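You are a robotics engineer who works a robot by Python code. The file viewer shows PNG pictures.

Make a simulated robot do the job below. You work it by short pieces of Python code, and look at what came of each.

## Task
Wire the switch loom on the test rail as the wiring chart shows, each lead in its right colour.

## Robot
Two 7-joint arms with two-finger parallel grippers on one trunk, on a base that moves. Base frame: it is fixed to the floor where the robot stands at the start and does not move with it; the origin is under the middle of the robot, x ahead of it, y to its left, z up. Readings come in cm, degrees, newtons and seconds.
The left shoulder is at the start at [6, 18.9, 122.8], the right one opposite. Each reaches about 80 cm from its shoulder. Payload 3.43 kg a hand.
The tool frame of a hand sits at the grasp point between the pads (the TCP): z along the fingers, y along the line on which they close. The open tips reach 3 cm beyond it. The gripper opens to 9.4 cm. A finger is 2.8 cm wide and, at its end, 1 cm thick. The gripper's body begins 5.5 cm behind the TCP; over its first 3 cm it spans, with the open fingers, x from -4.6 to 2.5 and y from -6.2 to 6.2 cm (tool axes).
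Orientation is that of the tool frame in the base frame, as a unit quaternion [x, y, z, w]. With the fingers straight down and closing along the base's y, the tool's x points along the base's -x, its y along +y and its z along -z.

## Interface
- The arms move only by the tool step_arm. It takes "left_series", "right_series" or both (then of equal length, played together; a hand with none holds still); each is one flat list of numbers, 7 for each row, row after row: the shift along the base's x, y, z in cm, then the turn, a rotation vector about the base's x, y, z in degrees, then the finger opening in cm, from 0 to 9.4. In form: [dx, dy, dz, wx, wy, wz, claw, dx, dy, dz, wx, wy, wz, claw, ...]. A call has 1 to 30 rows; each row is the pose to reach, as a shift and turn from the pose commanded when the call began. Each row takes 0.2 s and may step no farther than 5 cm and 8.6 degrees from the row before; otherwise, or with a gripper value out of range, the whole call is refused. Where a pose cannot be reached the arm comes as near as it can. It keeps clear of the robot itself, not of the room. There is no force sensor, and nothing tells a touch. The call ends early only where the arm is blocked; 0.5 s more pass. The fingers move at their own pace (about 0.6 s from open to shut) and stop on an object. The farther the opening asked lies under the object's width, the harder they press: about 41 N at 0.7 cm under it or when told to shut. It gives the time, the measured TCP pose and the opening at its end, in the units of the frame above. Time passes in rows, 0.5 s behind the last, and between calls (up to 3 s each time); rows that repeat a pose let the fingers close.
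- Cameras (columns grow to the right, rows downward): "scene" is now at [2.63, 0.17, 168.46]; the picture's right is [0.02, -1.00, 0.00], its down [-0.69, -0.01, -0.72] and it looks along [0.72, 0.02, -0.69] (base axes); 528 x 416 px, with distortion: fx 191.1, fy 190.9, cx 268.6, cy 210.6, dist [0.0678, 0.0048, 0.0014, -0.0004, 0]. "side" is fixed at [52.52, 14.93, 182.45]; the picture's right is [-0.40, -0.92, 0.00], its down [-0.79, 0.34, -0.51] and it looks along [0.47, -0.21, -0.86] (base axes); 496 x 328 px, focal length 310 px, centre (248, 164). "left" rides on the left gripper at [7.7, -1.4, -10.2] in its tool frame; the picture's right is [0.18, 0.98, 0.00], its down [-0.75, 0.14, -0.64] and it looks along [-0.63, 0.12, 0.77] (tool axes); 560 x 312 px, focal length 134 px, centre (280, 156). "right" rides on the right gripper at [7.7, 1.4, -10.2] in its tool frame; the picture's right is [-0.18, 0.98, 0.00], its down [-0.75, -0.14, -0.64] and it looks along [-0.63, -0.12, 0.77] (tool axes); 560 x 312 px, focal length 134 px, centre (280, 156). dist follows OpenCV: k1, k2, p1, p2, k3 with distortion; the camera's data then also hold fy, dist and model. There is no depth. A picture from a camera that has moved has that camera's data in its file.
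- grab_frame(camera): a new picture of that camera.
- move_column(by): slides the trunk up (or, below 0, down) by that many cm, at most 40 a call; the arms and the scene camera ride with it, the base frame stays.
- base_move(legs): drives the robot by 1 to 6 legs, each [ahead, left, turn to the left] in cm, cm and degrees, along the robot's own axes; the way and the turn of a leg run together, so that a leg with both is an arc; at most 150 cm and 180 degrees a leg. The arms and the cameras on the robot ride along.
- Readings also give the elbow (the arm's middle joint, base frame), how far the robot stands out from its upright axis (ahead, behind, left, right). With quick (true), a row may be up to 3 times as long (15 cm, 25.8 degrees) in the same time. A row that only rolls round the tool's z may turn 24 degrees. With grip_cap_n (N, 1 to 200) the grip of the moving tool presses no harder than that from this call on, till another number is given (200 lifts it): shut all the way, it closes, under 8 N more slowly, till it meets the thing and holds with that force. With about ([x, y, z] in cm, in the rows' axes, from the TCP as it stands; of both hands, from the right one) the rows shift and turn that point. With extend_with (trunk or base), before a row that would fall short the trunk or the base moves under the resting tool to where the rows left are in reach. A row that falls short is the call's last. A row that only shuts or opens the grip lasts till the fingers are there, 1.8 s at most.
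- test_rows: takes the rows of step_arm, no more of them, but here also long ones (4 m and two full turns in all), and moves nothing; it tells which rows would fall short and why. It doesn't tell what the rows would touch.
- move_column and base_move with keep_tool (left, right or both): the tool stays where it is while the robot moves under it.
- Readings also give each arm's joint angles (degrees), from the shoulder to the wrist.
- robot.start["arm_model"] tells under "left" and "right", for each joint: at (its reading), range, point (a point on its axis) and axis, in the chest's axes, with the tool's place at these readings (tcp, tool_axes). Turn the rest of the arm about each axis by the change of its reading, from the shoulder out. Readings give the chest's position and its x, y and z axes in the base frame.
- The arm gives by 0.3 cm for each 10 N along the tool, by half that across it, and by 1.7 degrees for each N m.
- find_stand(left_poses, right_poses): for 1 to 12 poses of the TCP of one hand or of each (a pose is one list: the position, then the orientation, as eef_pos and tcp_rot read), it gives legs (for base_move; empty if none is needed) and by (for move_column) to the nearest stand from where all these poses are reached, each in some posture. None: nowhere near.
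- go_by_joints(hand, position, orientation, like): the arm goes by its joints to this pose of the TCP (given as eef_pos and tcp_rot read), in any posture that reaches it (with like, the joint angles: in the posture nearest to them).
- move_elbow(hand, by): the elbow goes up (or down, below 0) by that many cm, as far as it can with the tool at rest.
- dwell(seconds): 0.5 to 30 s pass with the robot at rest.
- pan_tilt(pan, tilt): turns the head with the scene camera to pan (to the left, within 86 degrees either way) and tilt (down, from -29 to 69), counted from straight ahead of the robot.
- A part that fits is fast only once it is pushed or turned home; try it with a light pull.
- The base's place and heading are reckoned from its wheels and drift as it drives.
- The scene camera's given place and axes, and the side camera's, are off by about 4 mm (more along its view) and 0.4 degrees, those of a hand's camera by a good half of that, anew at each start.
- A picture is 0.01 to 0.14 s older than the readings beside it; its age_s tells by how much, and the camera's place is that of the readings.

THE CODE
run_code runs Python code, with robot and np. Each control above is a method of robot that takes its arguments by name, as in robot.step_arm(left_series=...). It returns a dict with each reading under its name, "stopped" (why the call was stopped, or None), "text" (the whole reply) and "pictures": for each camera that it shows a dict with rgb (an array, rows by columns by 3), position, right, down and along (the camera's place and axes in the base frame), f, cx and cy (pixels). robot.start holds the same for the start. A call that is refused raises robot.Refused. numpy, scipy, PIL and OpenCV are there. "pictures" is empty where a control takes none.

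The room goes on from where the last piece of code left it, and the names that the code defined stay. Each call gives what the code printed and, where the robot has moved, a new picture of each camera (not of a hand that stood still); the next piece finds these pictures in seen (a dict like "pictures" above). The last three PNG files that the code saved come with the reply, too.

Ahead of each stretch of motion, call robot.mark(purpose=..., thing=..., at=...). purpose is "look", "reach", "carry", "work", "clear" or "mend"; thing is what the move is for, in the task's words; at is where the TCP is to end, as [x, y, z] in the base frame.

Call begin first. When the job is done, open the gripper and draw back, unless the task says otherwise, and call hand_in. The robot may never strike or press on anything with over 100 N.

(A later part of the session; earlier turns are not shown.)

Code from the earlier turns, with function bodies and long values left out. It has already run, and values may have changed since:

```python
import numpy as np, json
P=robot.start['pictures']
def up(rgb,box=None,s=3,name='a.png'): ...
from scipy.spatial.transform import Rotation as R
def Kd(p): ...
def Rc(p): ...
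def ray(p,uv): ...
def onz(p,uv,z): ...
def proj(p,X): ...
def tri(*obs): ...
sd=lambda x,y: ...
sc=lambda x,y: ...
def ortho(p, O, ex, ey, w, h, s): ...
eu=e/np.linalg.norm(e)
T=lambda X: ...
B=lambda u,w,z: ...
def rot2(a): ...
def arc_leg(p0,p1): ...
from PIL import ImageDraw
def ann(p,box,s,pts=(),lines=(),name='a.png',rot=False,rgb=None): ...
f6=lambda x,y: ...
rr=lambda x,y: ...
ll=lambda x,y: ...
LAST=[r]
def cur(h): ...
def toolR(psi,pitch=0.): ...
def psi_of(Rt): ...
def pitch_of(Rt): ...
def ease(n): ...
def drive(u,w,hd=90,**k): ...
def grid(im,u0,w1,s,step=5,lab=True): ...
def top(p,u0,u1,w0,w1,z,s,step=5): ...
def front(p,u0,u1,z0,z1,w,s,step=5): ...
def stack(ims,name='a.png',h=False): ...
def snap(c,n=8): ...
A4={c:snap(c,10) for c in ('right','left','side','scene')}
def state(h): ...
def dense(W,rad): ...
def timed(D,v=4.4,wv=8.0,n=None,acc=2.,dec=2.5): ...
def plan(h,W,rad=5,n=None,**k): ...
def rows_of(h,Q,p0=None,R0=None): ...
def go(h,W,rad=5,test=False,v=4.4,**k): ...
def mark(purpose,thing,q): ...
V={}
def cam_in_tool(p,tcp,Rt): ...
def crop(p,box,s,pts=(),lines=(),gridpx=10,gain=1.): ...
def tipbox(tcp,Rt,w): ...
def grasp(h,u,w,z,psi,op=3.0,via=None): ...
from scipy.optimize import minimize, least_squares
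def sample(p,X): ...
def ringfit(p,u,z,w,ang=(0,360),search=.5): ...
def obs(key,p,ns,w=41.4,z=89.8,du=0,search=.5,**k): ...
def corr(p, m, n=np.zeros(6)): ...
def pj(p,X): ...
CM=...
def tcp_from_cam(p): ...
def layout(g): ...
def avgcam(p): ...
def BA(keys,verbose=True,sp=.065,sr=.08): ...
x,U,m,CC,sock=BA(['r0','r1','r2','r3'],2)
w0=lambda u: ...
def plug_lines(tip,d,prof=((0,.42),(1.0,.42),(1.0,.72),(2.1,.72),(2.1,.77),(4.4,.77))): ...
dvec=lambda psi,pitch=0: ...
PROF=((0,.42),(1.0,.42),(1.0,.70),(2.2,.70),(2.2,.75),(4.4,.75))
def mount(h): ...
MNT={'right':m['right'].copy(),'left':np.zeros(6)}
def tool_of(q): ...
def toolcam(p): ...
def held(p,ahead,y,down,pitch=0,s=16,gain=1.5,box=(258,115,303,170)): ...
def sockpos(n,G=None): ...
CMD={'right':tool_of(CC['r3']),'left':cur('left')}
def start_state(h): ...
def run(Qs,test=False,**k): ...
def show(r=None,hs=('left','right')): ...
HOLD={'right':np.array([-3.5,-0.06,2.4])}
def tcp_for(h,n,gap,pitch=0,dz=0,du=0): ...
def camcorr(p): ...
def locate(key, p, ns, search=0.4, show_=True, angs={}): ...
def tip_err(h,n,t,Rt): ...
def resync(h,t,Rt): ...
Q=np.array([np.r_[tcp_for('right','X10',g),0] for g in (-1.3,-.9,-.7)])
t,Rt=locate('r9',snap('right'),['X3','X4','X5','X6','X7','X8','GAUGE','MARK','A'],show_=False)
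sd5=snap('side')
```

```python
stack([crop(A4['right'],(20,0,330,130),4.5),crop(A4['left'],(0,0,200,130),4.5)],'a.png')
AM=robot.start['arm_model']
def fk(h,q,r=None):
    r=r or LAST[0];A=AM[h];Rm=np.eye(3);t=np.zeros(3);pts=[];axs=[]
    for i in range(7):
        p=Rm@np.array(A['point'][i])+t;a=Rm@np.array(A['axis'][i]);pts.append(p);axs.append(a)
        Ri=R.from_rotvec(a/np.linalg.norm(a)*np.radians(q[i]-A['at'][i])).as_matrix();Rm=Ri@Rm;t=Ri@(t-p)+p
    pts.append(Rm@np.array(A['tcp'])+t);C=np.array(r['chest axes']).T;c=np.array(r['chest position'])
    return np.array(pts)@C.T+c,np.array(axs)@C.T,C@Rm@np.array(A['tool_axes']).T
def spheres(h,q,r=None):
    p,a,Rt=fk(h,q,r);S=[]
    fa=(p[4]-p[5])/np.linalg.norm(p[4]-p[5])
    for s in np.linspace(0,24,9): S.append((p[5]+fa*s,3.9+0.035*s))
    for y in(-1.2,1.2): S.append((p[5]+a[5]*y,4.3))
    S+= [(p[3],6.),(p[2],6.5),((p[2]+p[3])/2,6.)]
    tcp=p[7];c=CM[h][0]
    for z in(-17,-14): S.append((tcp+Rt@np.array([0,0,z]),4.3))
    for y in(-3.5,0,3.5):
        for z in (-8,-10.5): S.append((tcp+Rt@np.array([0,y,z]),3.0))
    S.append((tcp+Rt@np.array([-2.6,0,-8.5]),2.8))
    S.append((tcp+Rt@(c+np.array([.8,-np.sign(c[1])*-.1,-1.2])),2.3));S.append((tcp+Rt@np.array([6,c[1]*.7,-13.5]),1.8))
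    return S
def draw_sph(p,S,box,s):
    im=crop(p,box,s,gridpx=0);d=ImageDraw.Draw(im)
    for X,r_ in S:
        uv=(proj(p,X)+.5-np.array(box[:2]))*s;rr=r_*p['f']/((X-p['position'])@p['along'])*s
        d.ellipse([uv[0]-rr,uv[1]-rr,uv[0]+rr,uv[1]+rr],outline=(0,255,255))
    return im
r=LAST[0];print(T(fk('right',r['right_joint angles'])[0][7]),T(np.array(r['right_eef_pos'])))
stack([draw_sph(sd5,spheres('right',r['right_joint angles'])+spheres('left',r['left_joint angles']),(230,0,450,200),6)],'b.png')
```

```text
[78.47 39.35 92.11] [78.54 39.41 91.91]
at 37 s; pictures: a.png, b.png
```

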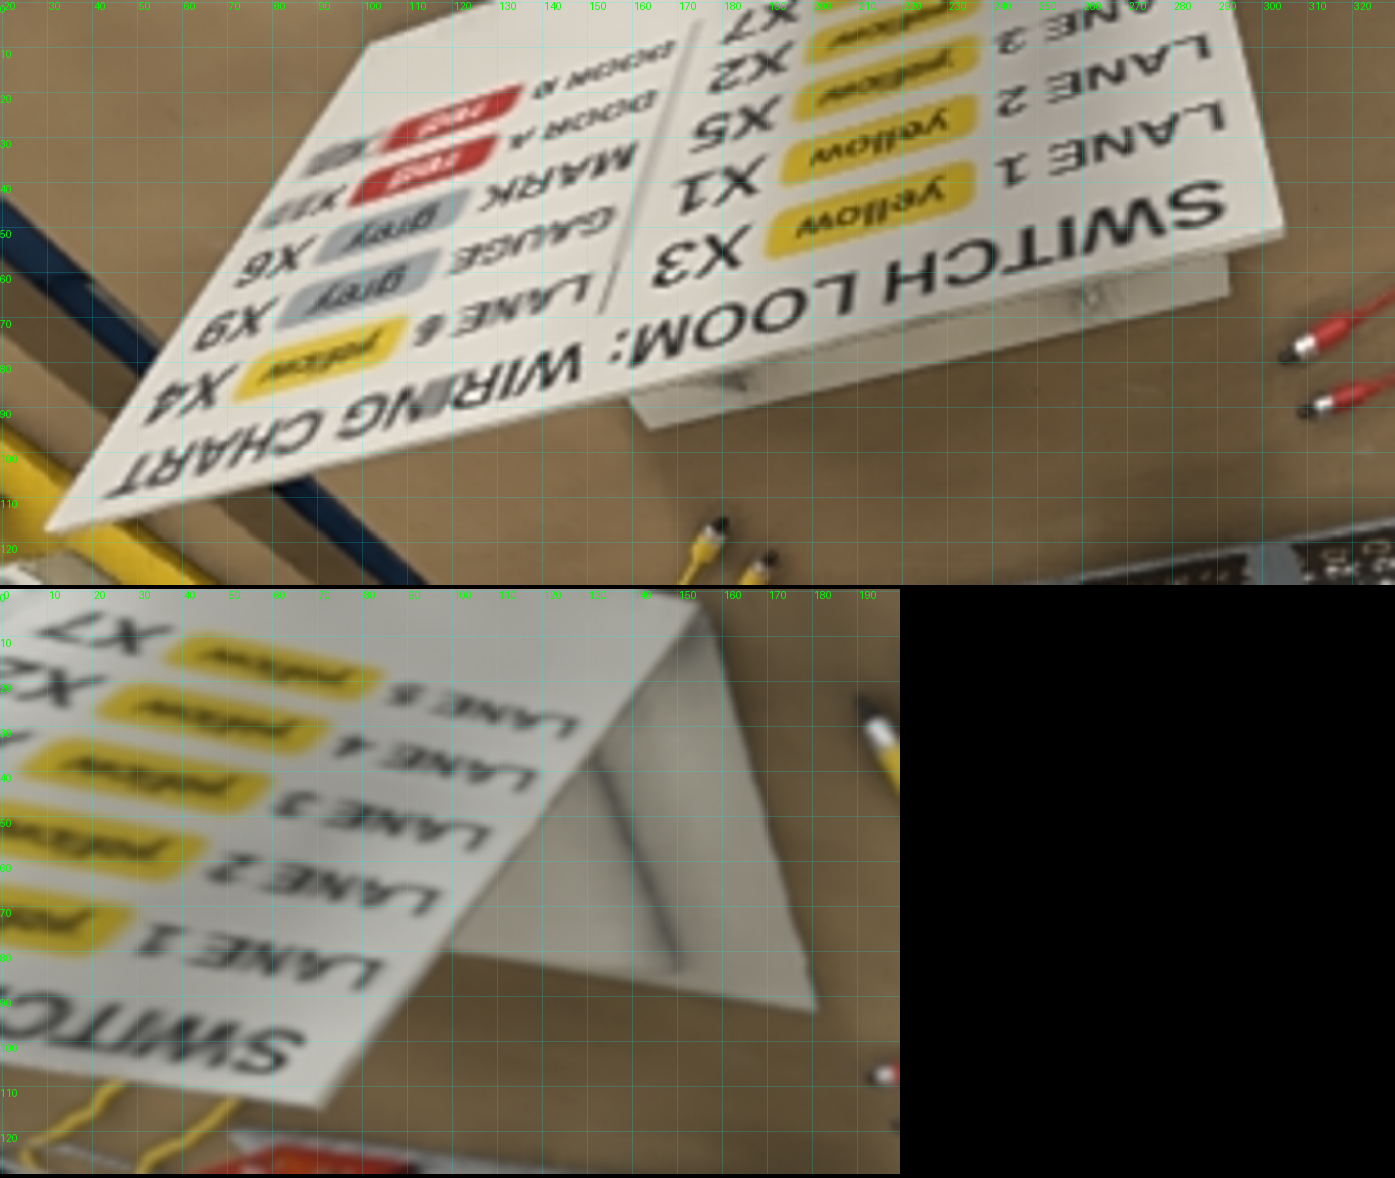

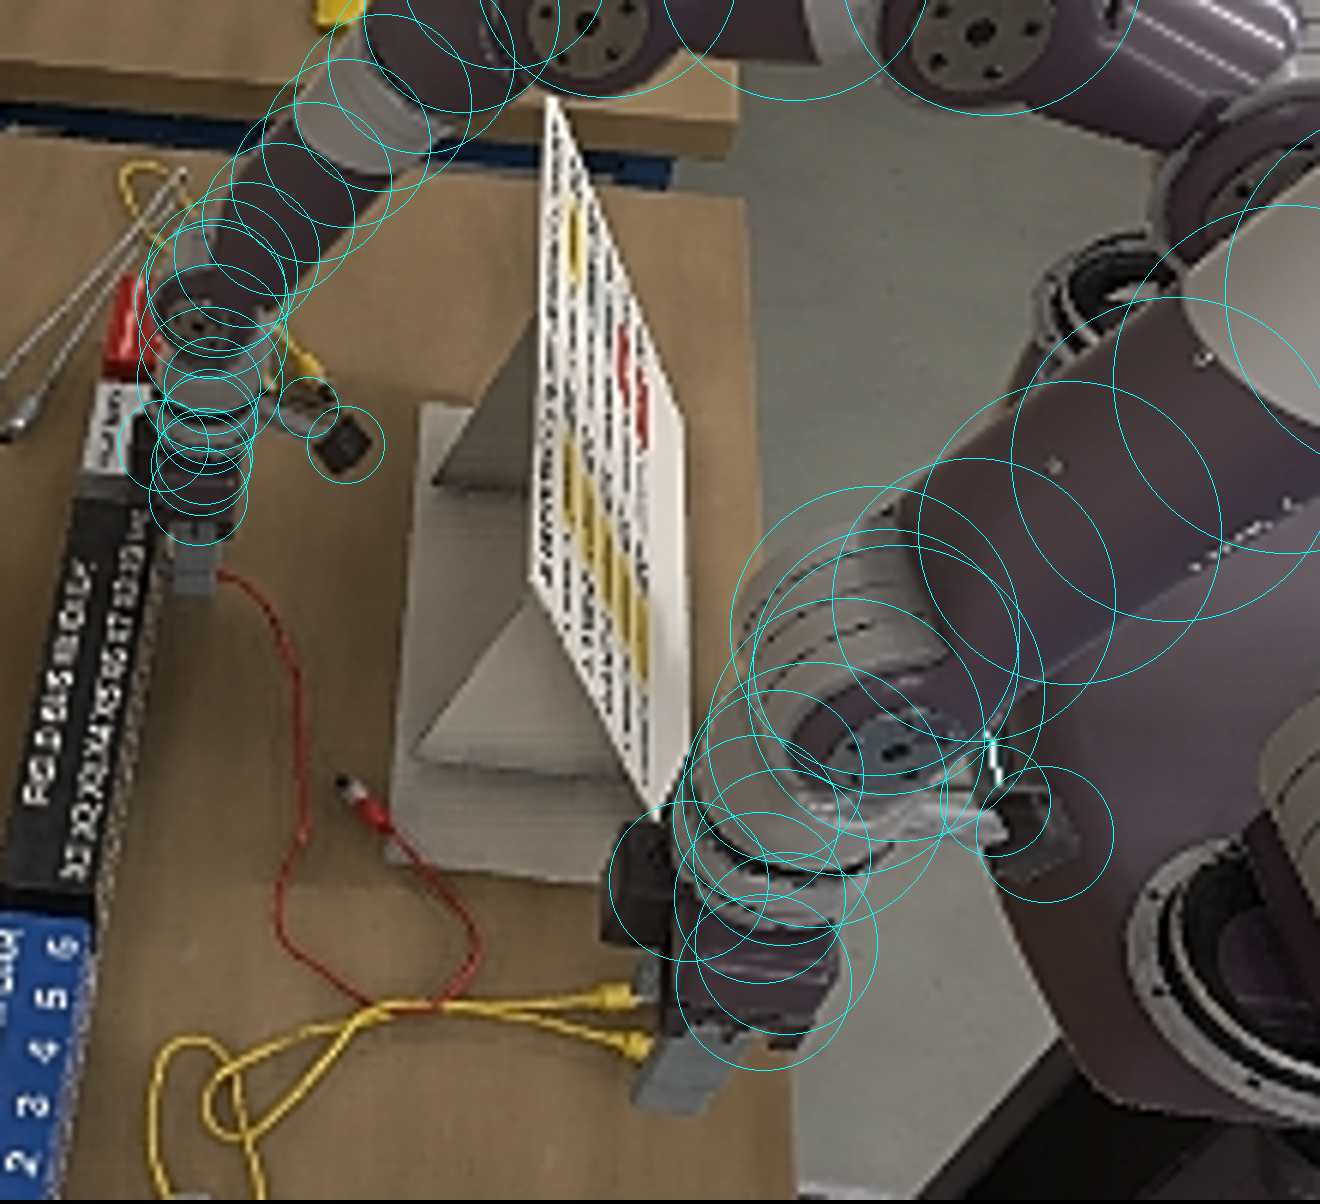

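```python
cr=camcorr(A4['right']);cl=A4['left']
X,e=tri((cr,(304.5,52)),(cl,(71,114.7)),(sd5,(230+530/6-.5,580/6-.5)));print(T(X),e)
X,e=tri((cr,(29.5,117.3)),(sd5,(230+551/6-.5,95/6-.5)));print(T(X),e)
X,e=tri((cr,(292.3,65)),(cl,(181,93.2)));print(T(X),e)
print(T(onz(cr,(163.5,94.7),85.3)),T(onz(cl,(155,3),85.3)),T(onz(cl,(150.5,84),85.3)))
def chart_pts():
    Pt=[]
    for u in np.arange(59.6,103.7,1.):
        for s in np.linspace(0,1,32): Pt.append((u,5.6+s*(CT[0]-5.6),85.2+s*(CT[1]-85.2)))
    for u in (67.5,95):
        for s in np.linspace(0,1,20): Pt.append((u,24.5+s*(17-24.5),85.2+s*(105-85.2)))
    return np.array(Pt)
CT=(21.0,112.3);CH=chart_pts()
def ik(h,pose,j3,q0=None,r=None):
    X=B(*pose[:3]);Rt=toolR(pose[3],pose[4] if len(pose)>4 else 0).as_matrix();rg=np.array(AM[h]['range'])
    p,_,_=fk(h,[0]*7,r);d=X-p[0];hd=np.degrees(np.arctan2(*np.array((r or LAST[0])['chest axes'])[0][[1,0]]))
    az=(np.degrees(np.arctan2(d[1],d[0]))-hd+180)%360-180;rel=pose[3]+np.degrees(np.arctan2(eu[1],eu[0]))-hd-az
    q0=np.array([az if h=='left' else -az,55,j3,80,0,25,rel if h=='left' else -rel]);q0=np.clip(q0,rg[:,0]+.1,rg[:,1]-.1)
    def res(q):
        p,a,M=fk(h,q,r);return np.r_[p[7]-X,R.from_matrix(M@Rt.T).as_rotvec()*30,(q[2]-j3)*.004]
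    o=least_squares(res,q0,bounds=(rg[:,0],rg[:,1]));return o.x,np.linalg.norm(o.fun[:6])
def clear(h,q,r=None):
    S=spheres(h,q,r);c=[(np.linalg.norm(CH-T(X),axis=1).min()-rad,i) for i,(X,rad) in enumerate(S)];return min(c)
def check(h,poses,j3s=(20,),r=None):
    for ps in poses:
        for j3 in j3s:
            q,e=ik(h,ps,j3,r=r);c,i=clear(h,q,r);print(np.array(ps),'q',q.round(0),'err %.2f'%e,'chart clearance %.1f (%d)'%(c,i))
check('right',[(63.5,26.3,88.3,43,p) for p in (0,-10,-15,-20)]+[(65,29.5,95,43,-15),(96.4,39.9,92,90,0),(96.4,39.9,92,90,-5)],(0,22))
```

```text
[ 59.85  20.87 111.28] [0.07, 0.18, 0.13]
[ 98.05  20.8  113.38] [0.06, 0.06]
[59.93 24.92 84.72] [0.12, 0.12]
[101.86  24.92  85.3 ] [59.93  5.79 85.3 ] [67.78 23.72 85.3 ]
[63.5 26.3 88.3 43.   0. ] q [-14.  75.   0. 103.   0.   2.  61.] err 0.00 chart clearance 0.6 (16)
[63.5 26.3 88.3 43.   0. ] q [-14.  64.  22.  89.   0.   5.  61.] err 0.00 chart clearance 0.6 (16)
[ 63.5  26.3  88.3  43.  -10. ] q [-10.  76.   0.  98.  36.  14.  21.] err 0.00 chart clearance 1.1 (16)
[ 63.5  26.3  88.3  43.  -10. ] q [-10.  65.  22.  84.  31.  16.  26.] err 0.00 chart clearance 1.1 (16)
[ 63.5  26.3  88.3  43.  -15. ] q [-8. 77.  0. 95. 37. 21. 19.] err 0.00 chart clearance 1.4 (16)
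[ 63.5  26.3  88.3  43.  -15. ] q [-8. 67. 22. 81. 33. 23. 23.] err 0.00 chart clearance 1.4 (16)
[ 63.5  26.3  88.3  43.  -20. ] q [-6. 79.  0. 91. 36. 27. 18.] err 0.00 chart clearance 1.8 (16)
[ 63.5  26.3  88.3  43.  -20. ] q [-6. 68. 22. 77. 33. 29. 21.] err 0.00 chart clearance 1.8 (16)
[ 65.   29.5  95.   43.  -15. ] q [-5. 68.  0. 95. 25. 29. 29.] err 0.00 chart clearance 5.0 (23)
[ 65.   29.5  95.   43.  -15. ] q [-5. 57. 22. 81. 23. 31. 31.] err 0.00 chart clearance 5.0 (23)
[96.4 39.9 92.  90.   0. ] q [ 26.  89.  -0.  43.   0.  48. -26.] err 0.00 chart clearance 9.2 (5)
[96.4 39.9 92.  90.   0. ] q [ 26.  83.  22.  21.   0.  54. -26.] err 0.00 chart clearance 7.5 (11)
[96.4 39.9 92.  90.  -5. ] q [ 25.  97. -12.  44.  -3.  55. -24.] err 0.57 chart clearance 8.5 (11)
[96.4 39.9 92.  90.  -5. ] q [ 25.  97. -12.  43.  -3.  55. -24.] err 0.57 chart clearance 8.5 (11)
at 37 s; pictures: none, as the robot has not moved
```

```python
CT=(20.9,112.);CH=chart_pts()
def check_path(h,Q,j3=20,step=2,r=None):
    out=[]
    for ps in list(Q[::step])+[Q[-1]]:
        q,e=ik(h,ps,j3,r=r);c,i=clear(h,q,r);out.append((round(float(c),1),i,round(float(e),2)))
    print('clear/err',out)
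def release(h,op=2.3):
    # ease the pull and open a little
    q=np.r_[SEAT[h],0];c=q.copy();c[5]=op
    return np.array([q,c])
SEAT={'right':tcp_for('right','X10',-1.05)}
def plan_from(s,W,rad=5,**k):
    full=[np.array(s,float)]
    for w in W:
        w=list(w)+[None]*(6-len(w));full.append(np.array([full[-1][j] if w[j] is None else w[j] for j in range(6)]))
    return timed(dense(full,rad),**k)
Q0=release('right');s=Q0[-1]
Q=np.vstack([Q0,plan_from(s,[(s[0],s[1]-.5,97.5),(68,34,97,52,-5,3),(64.6,28.2,93.5,43,-7,3.2)],[3,4])])
check_path('right',Q);print(len(Q))
mark('clear','red plug in X10',(s[0],s[1],97))
run({'right':Q[:2]})
mark('reach','red lead, second plug',(63.3,26.2,88.4))
run({'right':Q[2:]})
V['r10']=snap('right');c10=camcorr(V['r10'])
stack([top(c10,56,72,20,33,86.0,45,1),crop(c10,(230,80,330,160),7.3,gridpx=0,gain=1.3)],h=True)
```

```text
clear/err [(10.7, 23, 0.0), (10.1, 23, 0.0), (7.2, 23, 0.0), (6.6, 23, 0.0), (5.9, 23, 0.0), (4.2, 23, 0.0), (4.0, 23, 0.0)]
12
cmd right [78.4  39.45 91.94 90.45  0.    2.3 ] read-cmd [ 0.25 -0.13 -0.25]
right [78.65 39.32 91.69] psi 90.6 pitch 0.1 roll 0.4 w 2.33 q [7.3, 71.0, 15.9, 60.7, 0.5, 32.4, -8.4] elbow [ 76.62  21.9  133.33]
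t 38.0 base [ 53.85 -14.8  130.72] hd 90.0 stopped None []
cmd right [64.6 28.2 93.5 43.  -7.   3.2] read-cmd [0.19 0.11 0.04]
right [64.79 28.31 93.54] psi 43.0 pitch -6.9 roll -0.0 w 3.11 q [-8.7, 52.8, 28.6, 83.9, 17.6, 19.3, 38.7] elbow [ 68.63  19.76 139.07]
t 40.4 base [ 53.84 -14.79 130.66] hd 90.0 stopped None []
at 40 s; pictures: scene, right, side, a.png
```

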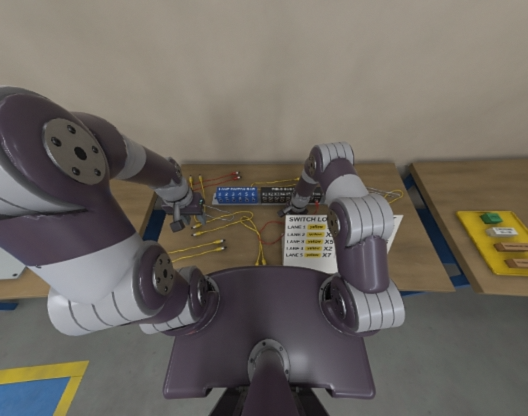

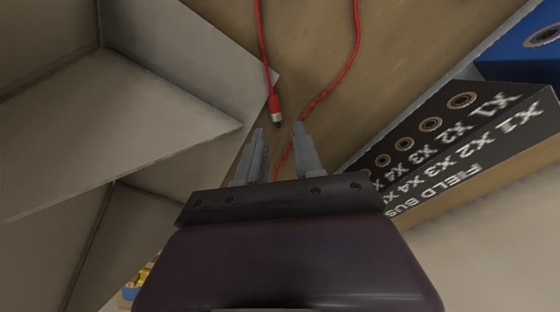

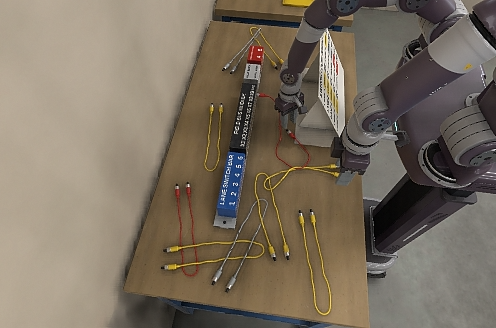

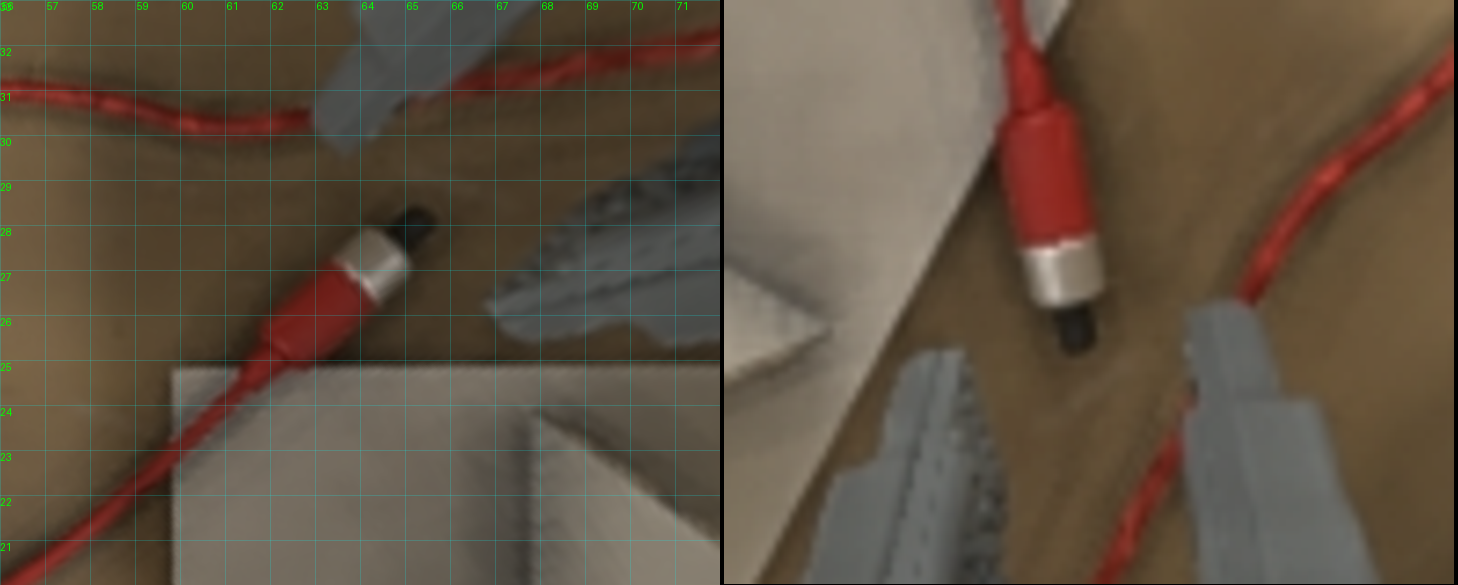

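```python
t,Rt=locate('r10',V['r10'],['X1','X2','X3','L6'])
resync('right',t,Rt)
ZP=85.89
def grasp_pose(h,tip,psi,pitch=0,ahead=3.45,down=2.38):
    X=B(tip[0],tip[1],tip[2] if len(tip)>2 else ZP)-dvec(psi)*ahead-toolR(psi,pitch).apply([0,YOFF[h],down]);return np.r_[T(X),psi,pitch]
YOFF={'right':-.06,'left':0.}
tip=(65.36,28.02);psi=41.7
stack([crop(CC['r10'],(250,80,310,140),12,lines=plug_lines(B(*tip,ZP),dvec(psi),PROF),gridpx=0,gain=1.3)])
g=grasp_pose('right',tip,psi,-2,3.35,2.6);print(g)
q,e=ik('right',g,25);print(q,[round(float(np.linalg.norm(CH-T(X),axis=1).min()-rad),1) for X,rad in spheres('right',q)])
```

```text
X1 [ 0.06 -0.04] 0.34;   X2 [ 0.05 -0.04] 0.32;   X3 [ 0.05 -0.04] 0.34;   L6 [ 0.06 -0.03] 0.38;
 r10 tool [64.75 28.29 93.61] psi 43.04 pitch -6.85 minus cmd [0.15 0.09 0.11] res 0.1
[62.89 25.9  88.49 41.7  -2.  ]
[-14.69  62.07  25.    86.86  14.55   7.22  48.44] [2.4, 1.2, 1.6, 3.3, 5.5, 8.1, 10.8, 13.5, 16.3, 2.0, 1.9, 17.5, 24.2, 20.2, 3.6, 4.5, 0.7, 1.5, 4.0, 4.7, 7.4, 8.1, 4.9, 5.2, 5.0]
at 40 s; pictures: a.png
```

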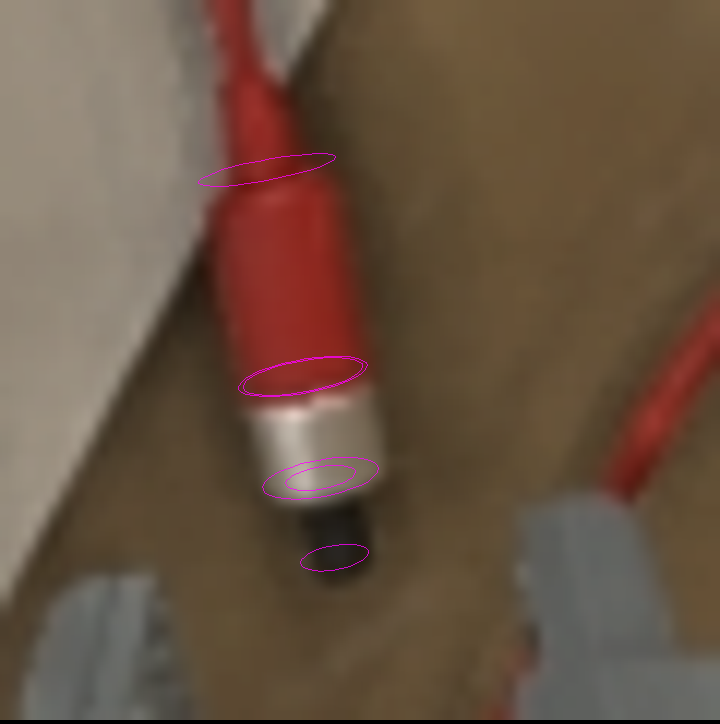

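```python
tip=(65.45,28.13);g=grasp_pose('right',tip,psi,-3,3.25,2.6);print(g)
def grasp(h,g,op=2.8,via=None):
    s=start_state(h);ax=-toolR(g[3],g[4]).as_matrix()[:,2];up_=T(B(*g[:3])+ax*min(2.5,(s[2]-g[2])*.5))
    W=(via or [(*up_,g[3],g[4],op)])+[(*g,op)]
    Q=plan(h,W,1.5,v=3.0)
    c=Q[-1].copy();c[5]=0
    Q=np.vstack([Q,Q[-1],c]);print(len(Q),'rows')
    return run({h:Q})
mark('reach','red lead, second plug',g)
grasp('right',g)
t,Rt=locate('r11',snap('right'),['X1','X2','X3'])
def inhand_down(t,Rt,ahead=0): 
    # tool z of a plug lying on the table, at 'ahead' along the tool's -x
    M=Rt.as_matrix();return (ZP-t[2]+ahead*M[2,0])/M[2,2]
print('down at tip',inhand_down(t,Rt,3.25))
stack([held(V['r11'],3.25,-.06,inhand_down(t,Rt,3.25),pitch=-pitch_of(Rt)),held(V['r2'],3.5,-.06,2.4)],h=True)
```

```text
[63.09 26.1  88.49 41.7  -3.  ]
6 rows
cmd right [63.09 26.1  88.49 41.7  -3.    0.  ] read-cmd [ 0.13 -0.05 -0.21]
right [63.22 26.06 88.28] psi 41.7 pitch -3.0 roll 0.0 w 1.39 q [-13.6, 59.1, 31.5, 82.0, 17.3, 9.0, 44.6] elbow [ 65.82  19.73 135.34]
t 42.0 base [ 53.84 -14.79 130.66] hd 90.0 stopped None []
   X1 [ 0.1  -0.03] 0.28;   X2 [ 0.08 -0.03] 0.28;   X3 [ 0.07 -0.03] 0.28;
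 r11 tool [63.12 26.01 88.41] psi 41.61 pitch -3.00 minus cmd [ 0.04 -0.1  -0.07] res 0.1
down at tip 2.357675704251338
at 42 s; pictures: scene, right, side, a.png
```

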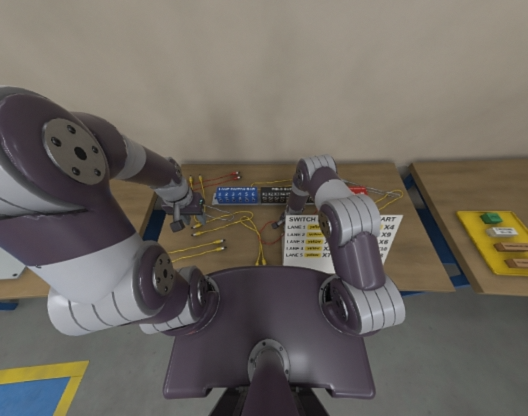

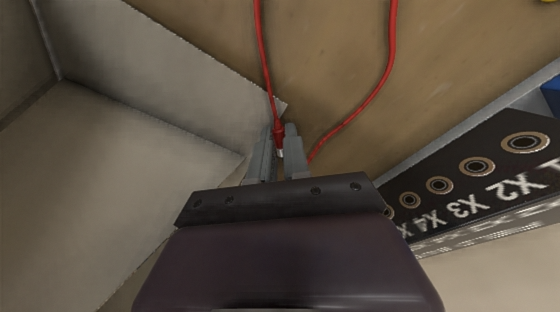

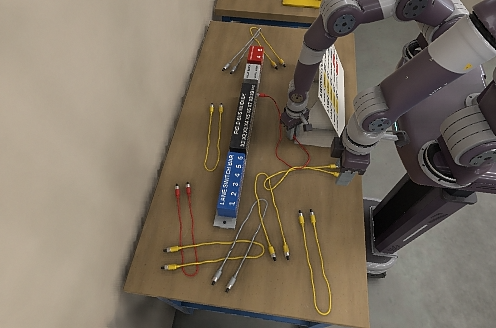

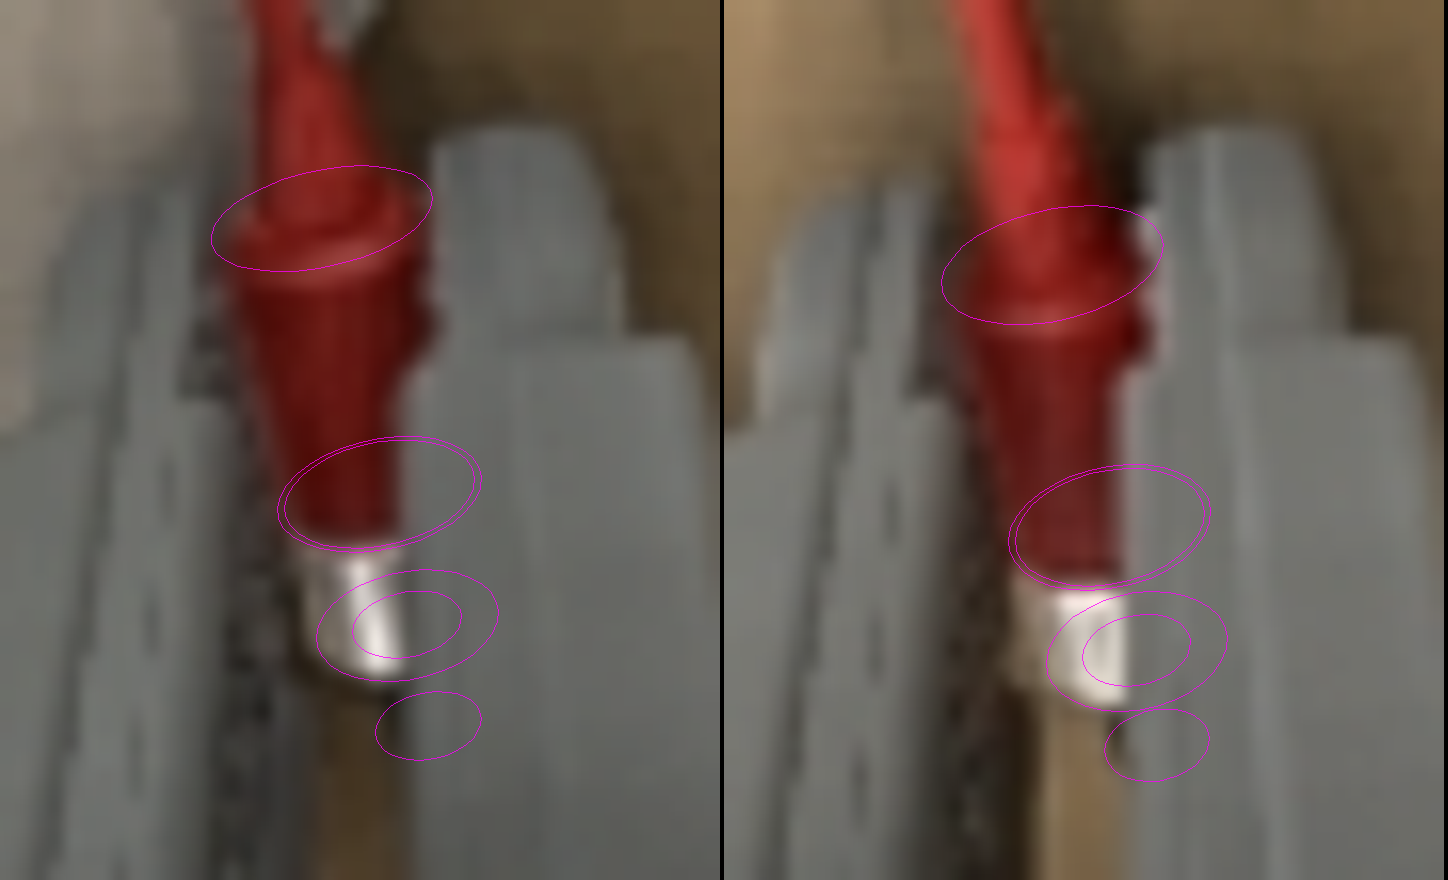

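```python
HOLD['right']=np.array([-3.23,-.06,2.36]);resync('right',t,Rt)
pl=snap('left');cl=camcorr(pl)
stack([top(cl,30,62,0,40,ZP,24,2),top(snap('side'),30,62,0,40,ZP,24,2)],h=True)
check('left',[(48.2,9.5,88.3,-100,0),(47.5,10,96,-100,0),(51.5,10,88.3,-80,0),(45.5,39.4,92,90,0),(28.5,39.4,92,90,0)],(20,45))
CMD['left']=tool_of(cl)
go('left',[(38,13,112,0,0,3.2),(48.2,10.5,96,-100,0,3.2)],8,test=True)
```

```text
[  48.2    9.5   88.3 -100.     0. ] q [ -36.   66.   20.  118.    0.  -24. -154.] err 0.00 chart clearance 5.4 (20)
[  48.2    9.5   88.3 -100.     0. ] q [ -36.   51.   45.  102.    0.  -18. -154.] err 0.00 chart clearance 5.4 (20)
[  47.5   10.    96.  -100.     0. ] q [ -34.   50.   20.  129.    0.  -19. -156.] err 0.00 chart clearance 7.5 (20)
[  47.5   10.    96.  -100.     0. ] q [ -34.   34.   45.  114.    0.  -12. -156.] err 0.00 chart clearance 7.5 (20)
[ 51.5  10.   88.3 -80.    0. ] q [ -42.   65.   20.  114.    0.  -19. -128.] err 0.00 chart clearance 1.8 (20)
[ 51.5  10.   88.3 -80.    0. ] q [ -42.   50.   45.   98.    0.  -13. -128.] err 0.00 chart clearance 1.8 (20)
[45.5 39.4 92.  90.   0. ] q [-12.  70.  20.  54.  -0.  35.  13.] err 0.00 chart clearance 15.8 (23)
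[45.5 39.4 92.  90.   0. ] q [-12.  63.  45.  28.  -0.  44.  13.] err 0.00 chart clearance 15.8 (23)
[28.5 39.4 92.  90.   0. ] q [ 8. 69. 20. 57. -0. 33. -7.] err 0.00 chart clearance 29.7 (11)
[28.5 39.4 92.  90.   0. ] q [ 8. 61. 45. 33. -0. 41. -7.] err 0.00 chart clearance 28.1 (11)
26 rows
TEST every row is in reach
at 42 s; pictures: scene, side, a.png
```

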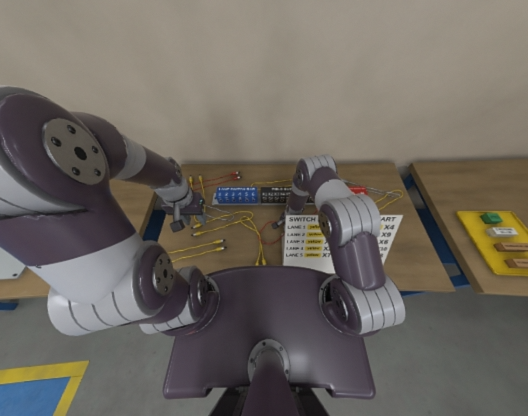

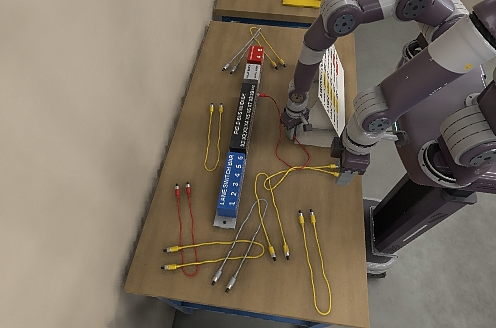

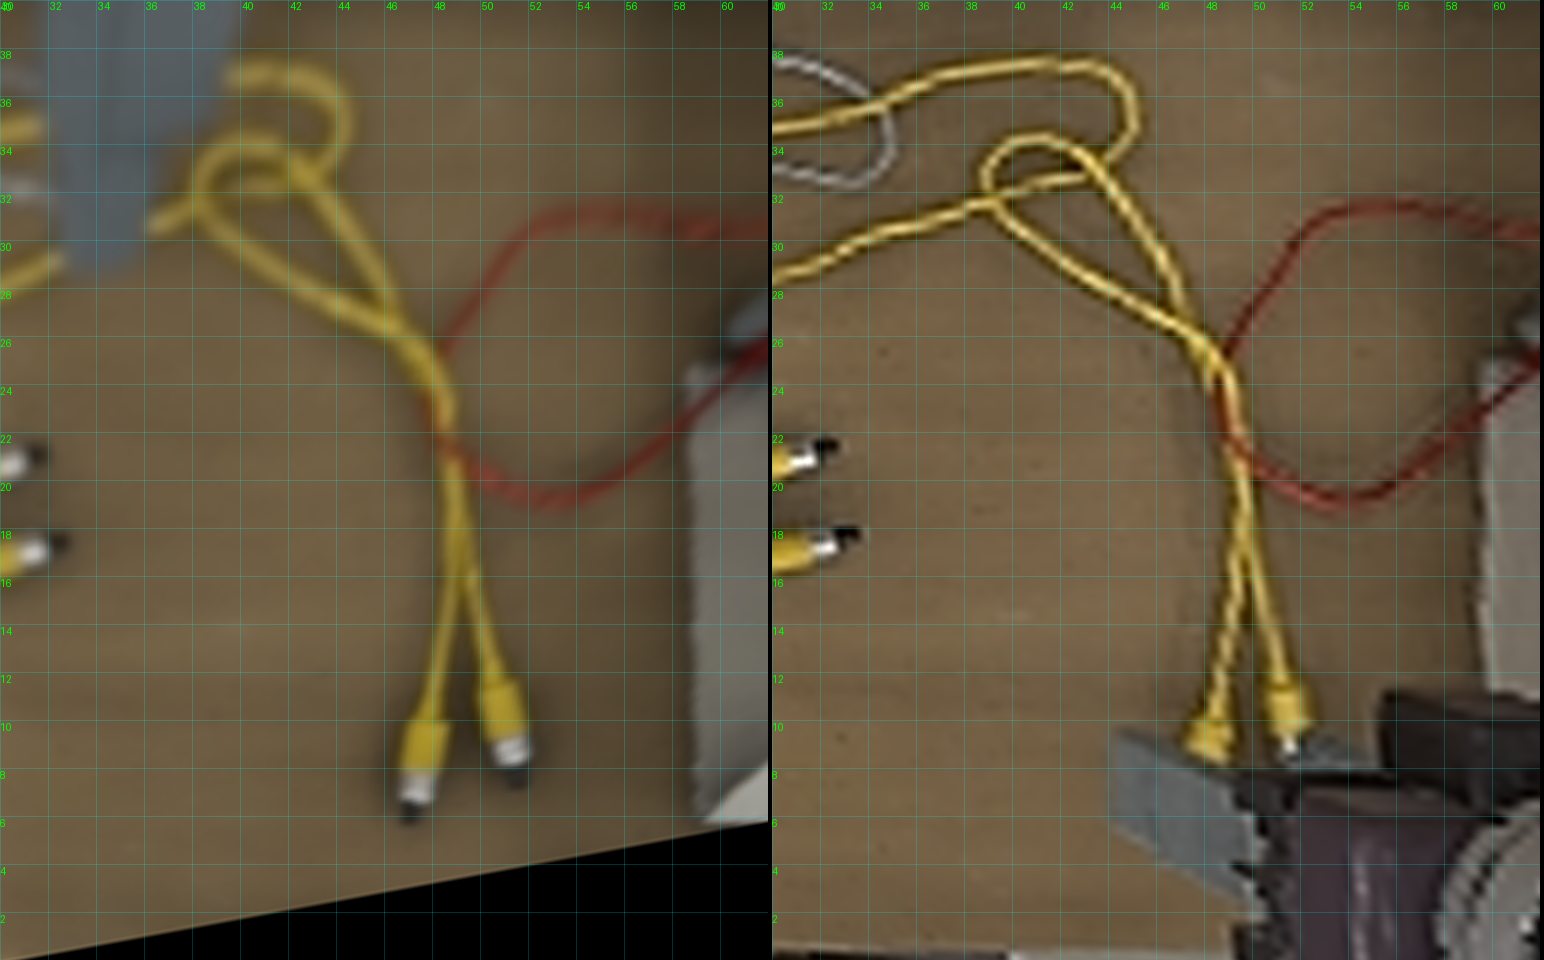

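```python
Ql=plan('left',[(38,13,112,0,0,3.2),(48.0,10.2,95,-100,0,3.2)],8)
Qr=plan('right',[(64.3,27.8,94),(68,32.5,96.5,58,-3)],3,n=len(Ql))
check_path('right',Qr,30,4);check_path('left',Ql,30,4)
mark('reach','yellow lead, first plug',(47.8,9.2,88.3))
run({'left':Ql,'right':Qr})
V['l1']=snap('left');cl=camcorr(V['l1'])
stack([top(cl,40,58,0,18,ZP,40,1),crop(cl,(230,80,330,170),8,gridpx=0,gain=1.3)],h=True)
```

```text
clear/err [(0.7, 16, 0.0), (1.8, 16, 0.0), (3.1, 10, 0.0), (3.6, 23, 0.0), (3.8, 23, 0.0), (4.1, 23, 0.0), (4.5, 23, 0.0), (4.5, 23, 0.0)]
clear/err [(28.0, 16, 0.0), (25.5, 16, 0.0), (22.0, 22, 0.0), (18.5, 22, 0.0), (13.8, 20, 0.0), (9.6, 20, 0.0), (6.9, 20, 0.0), (6.8, 20, 0.0)]
cmd left [  48.    10.2   95.  -100.     0.     3.2] read-cmd [ 0.18 -0.    0.11]
cmd right [68.  32.5 96.5 58.  -3.   0. ] read-cmd [ 0.06  0.03 -0.24]
left [48.18 10.2  95.11] psi -100.0 pitch 0.0 roll 0.1 w 3.23 q [-35.3, 12.0, 68.5, 99.7, -12.3, -0.3, -142.4] elbow [ 45.94   6.99 142.85]
right [68.06 32.53 96.26] psi 57.7 pitch -3.2 roll 0.0 w 1.39 q [-5.4, 55.0, 9.7, 93.2, 4.7, 24.4, 33.1] elbow [ 69.85  19.91 140.62]
t 48.4 base [ 53.84 -14.79 127.92] hd 90.0 stopped None []
at 48 s; pictures: scene, right, left, side, a.png
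```

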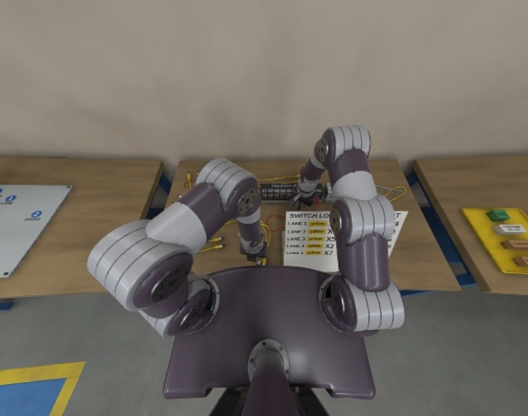

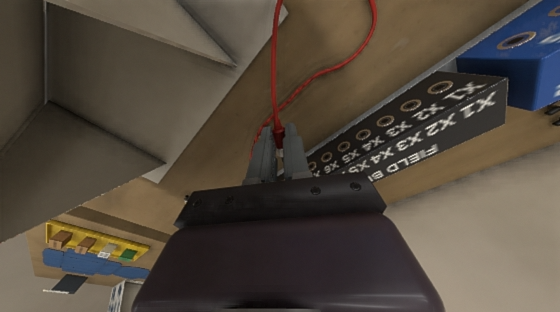

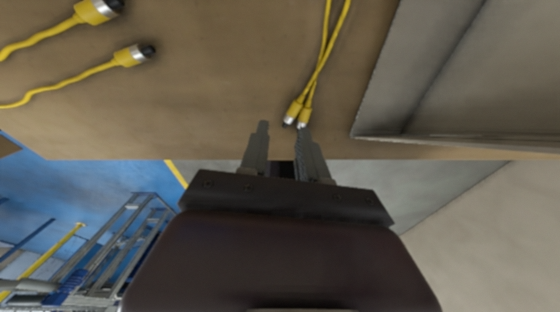

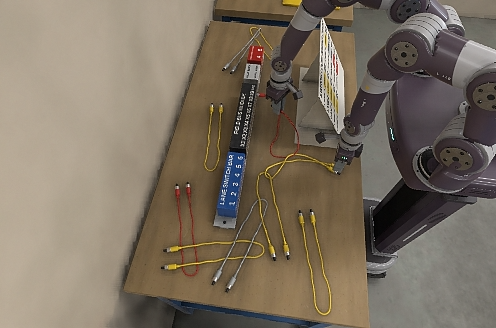

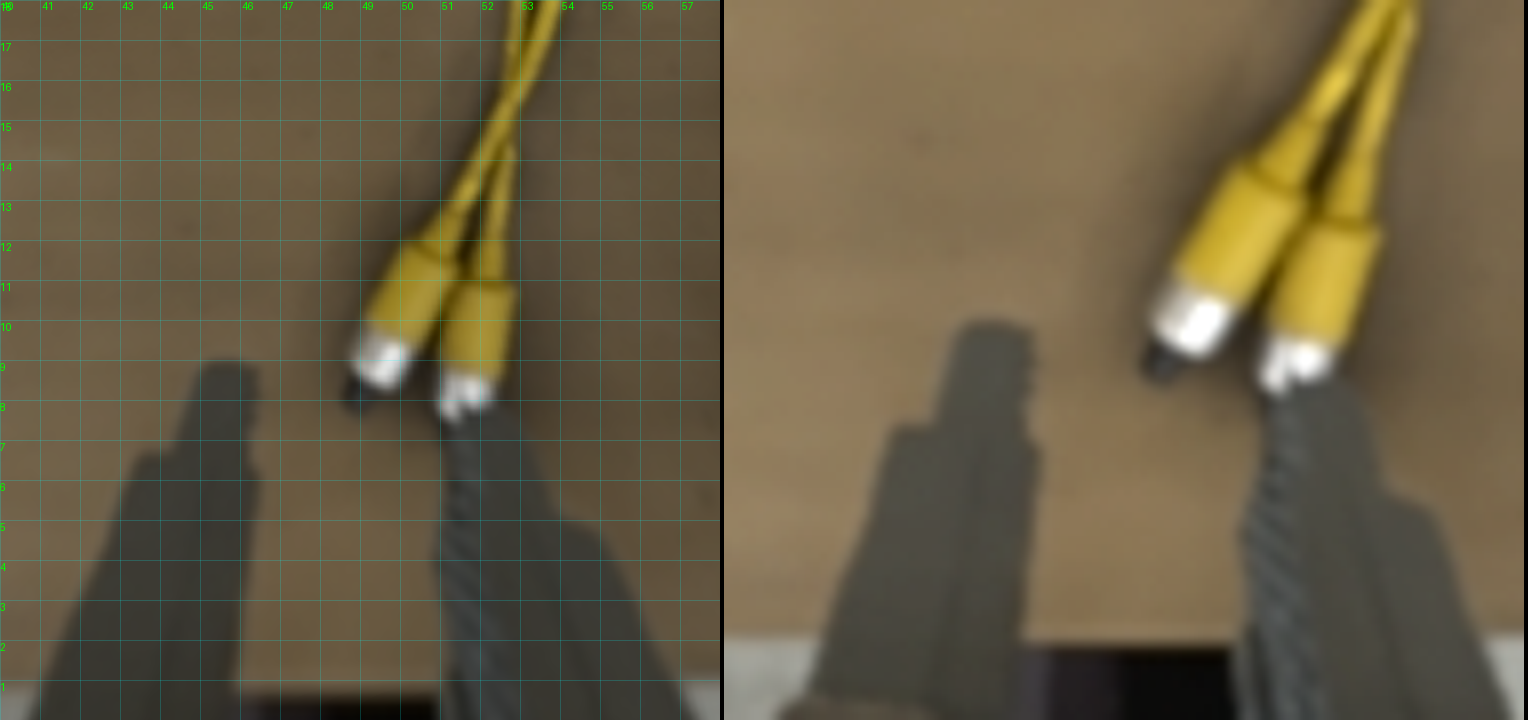

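```python
pr=snap('right');pl=V['l1']
def screws(p,init):
    g=np.asarray(p['rgb']).astype(float).mean(-1);out=[]
    for x0,y0 in init:
        best=None
        yy,xx=np.mgrid[int(y0)-9:int(y0)+10,int(x0)-9:int(x0)+10];pa=g[yy,xx]
        def res(v):
            e=np.sqrt(((xx-v[0])/v[2])**2+((yy-v[1])/v[3])**2);m_=1/(1+np.exp((e-1)*8))
            A=np.stack([np.ones_like(m_),xx-x0,yy-y0,(yy-y0)**2,m_],-1).reshape(-1,5);w=(np.hypot(xx-x0,yy-y0)<7.5).ravel()
            c=np.linalg.lstsq(A[w],pa.ravel()[w],rcond=None)[0];return (A@c-pa.ravel())[w]
        o=least_squares(res,[x0,y0,4.5,4],loss='soft_l1',f_scale=3);out.append(o.x[:2]);print(o.x,end=' ')
    print();return np.array(out)
sr_=screws(pr,[(197,203),(229,200),(316,190),(356,186)]);sl_=screws(A4['left'],[(208,184),(249,188),(337,197),(368,201)])
def mk(im,box,s,uvs):
    d=ImageDraw.Draw(im)
    for uv in uvs:
        x,y=(np.array(uv)+.5-np.array(box[:2]))*s;d.ellipse([x-2,y-2,x+2,y+2],fill=(255,0,255))
    return im
bx=(170,105,400,225)
FR=np.array([(235.3,131.8),(243.7,149.8),(322.8,116.3),(322.6,137.5)]);FL=np.array([(326.3,130.3),(318.3,149.5),(237.9,115.3),(238,137.5)])
stack([mk(crop(P['right'],bx,6.5,gain=1.6,gridpx=0),bx,6.5,np.r_[sr_,FR]),mk(crop(P['left'],bx,6.5,gain=1.6,gridpx=0),bx,6.5,np.r_[sl_,FL])])
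def camT(h,mm):
    c,M=CM[h];q=dict(f=133.9,cx=279.5,cy=155.5,position=c+M.T@mm[:3]);q['right'],q['down'],q['along']=R.from_rotvec(mm[3:],degrees=True).as_matrix().T@M;return q
def resm(v):
    ml,mr=v[:6],v[6:12];xs,zs,ya,yb,xf1,xf2,yf,zf=v[12:]
    Sx=np.array([[xs,y,zs] for y in(-ya,-yb,yb,ya)]);Fx=np.array([[xf1,-yf,zf],[xf2,-yf,zf],[xf1,yf,zf],[xf2,yf,zf]])
    return np.r_[((pj(camT('right',mr),Sx)-sr_)/.4).ravel(),((pj(camT('left',ml),Sx)-sl_)/.4).ravel(),((pj(camT('right',mr),Fx)-FR)/.6).ravel(),((pj(camT('left',ml),Fx*[1,-1,1])-FL)/.6).ravel(),
      ml/np.r_[[.17]*3,[.22]*3],(mr-MNT['right'])/np.array([.08,.12,.12,.12,.14,.18]),(zf-3)/.05,(yf-4.72)/.08,(xf1+xf2)/.1,(xf1-1.33)/.1,(xs-2.5)/.3]
o=least_squares(resm,np.r_[np.zeros(6),MNT['right'],2.5,-6,4,2,1.3,-1.3,4.7,3]);print(o.x[:6],o.x[6:12],o.x[12:],np.abs(o.fun).max(),np.sqrt(np.diag(np.linalg.inv(o.jac.T@o.jac)))[:12])
```

```text
[198.21 202.65   3.17   2.49] [229.55 198.9    3.76   3.1 ] [315.1  190.21   5.28   3.81] [354.56 185.39   5.76   2.96] 
[207.73 183.36   5.75   3.41] [248.12 187.88   5.12   3.77] [335.84 196.8    3.87   2.95] [368.67 200.75   3.76   3.03] 
[-0.25  0.02  0.08  0.18 -0.1   0.22] [ 0.03 -0.16 -0.1  -0.08 -0.08 -0.05] [ 2.43 -6.43  3.87  2.12  1.33 -1.31  4.79  2.99] 1.4642583486286447 [0.04 0.06 0.09 0.18 0.17 0.13 0.03 0.05 0.09 0.11 0.12 0.12]
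at 48 s; pictures: a.png
```

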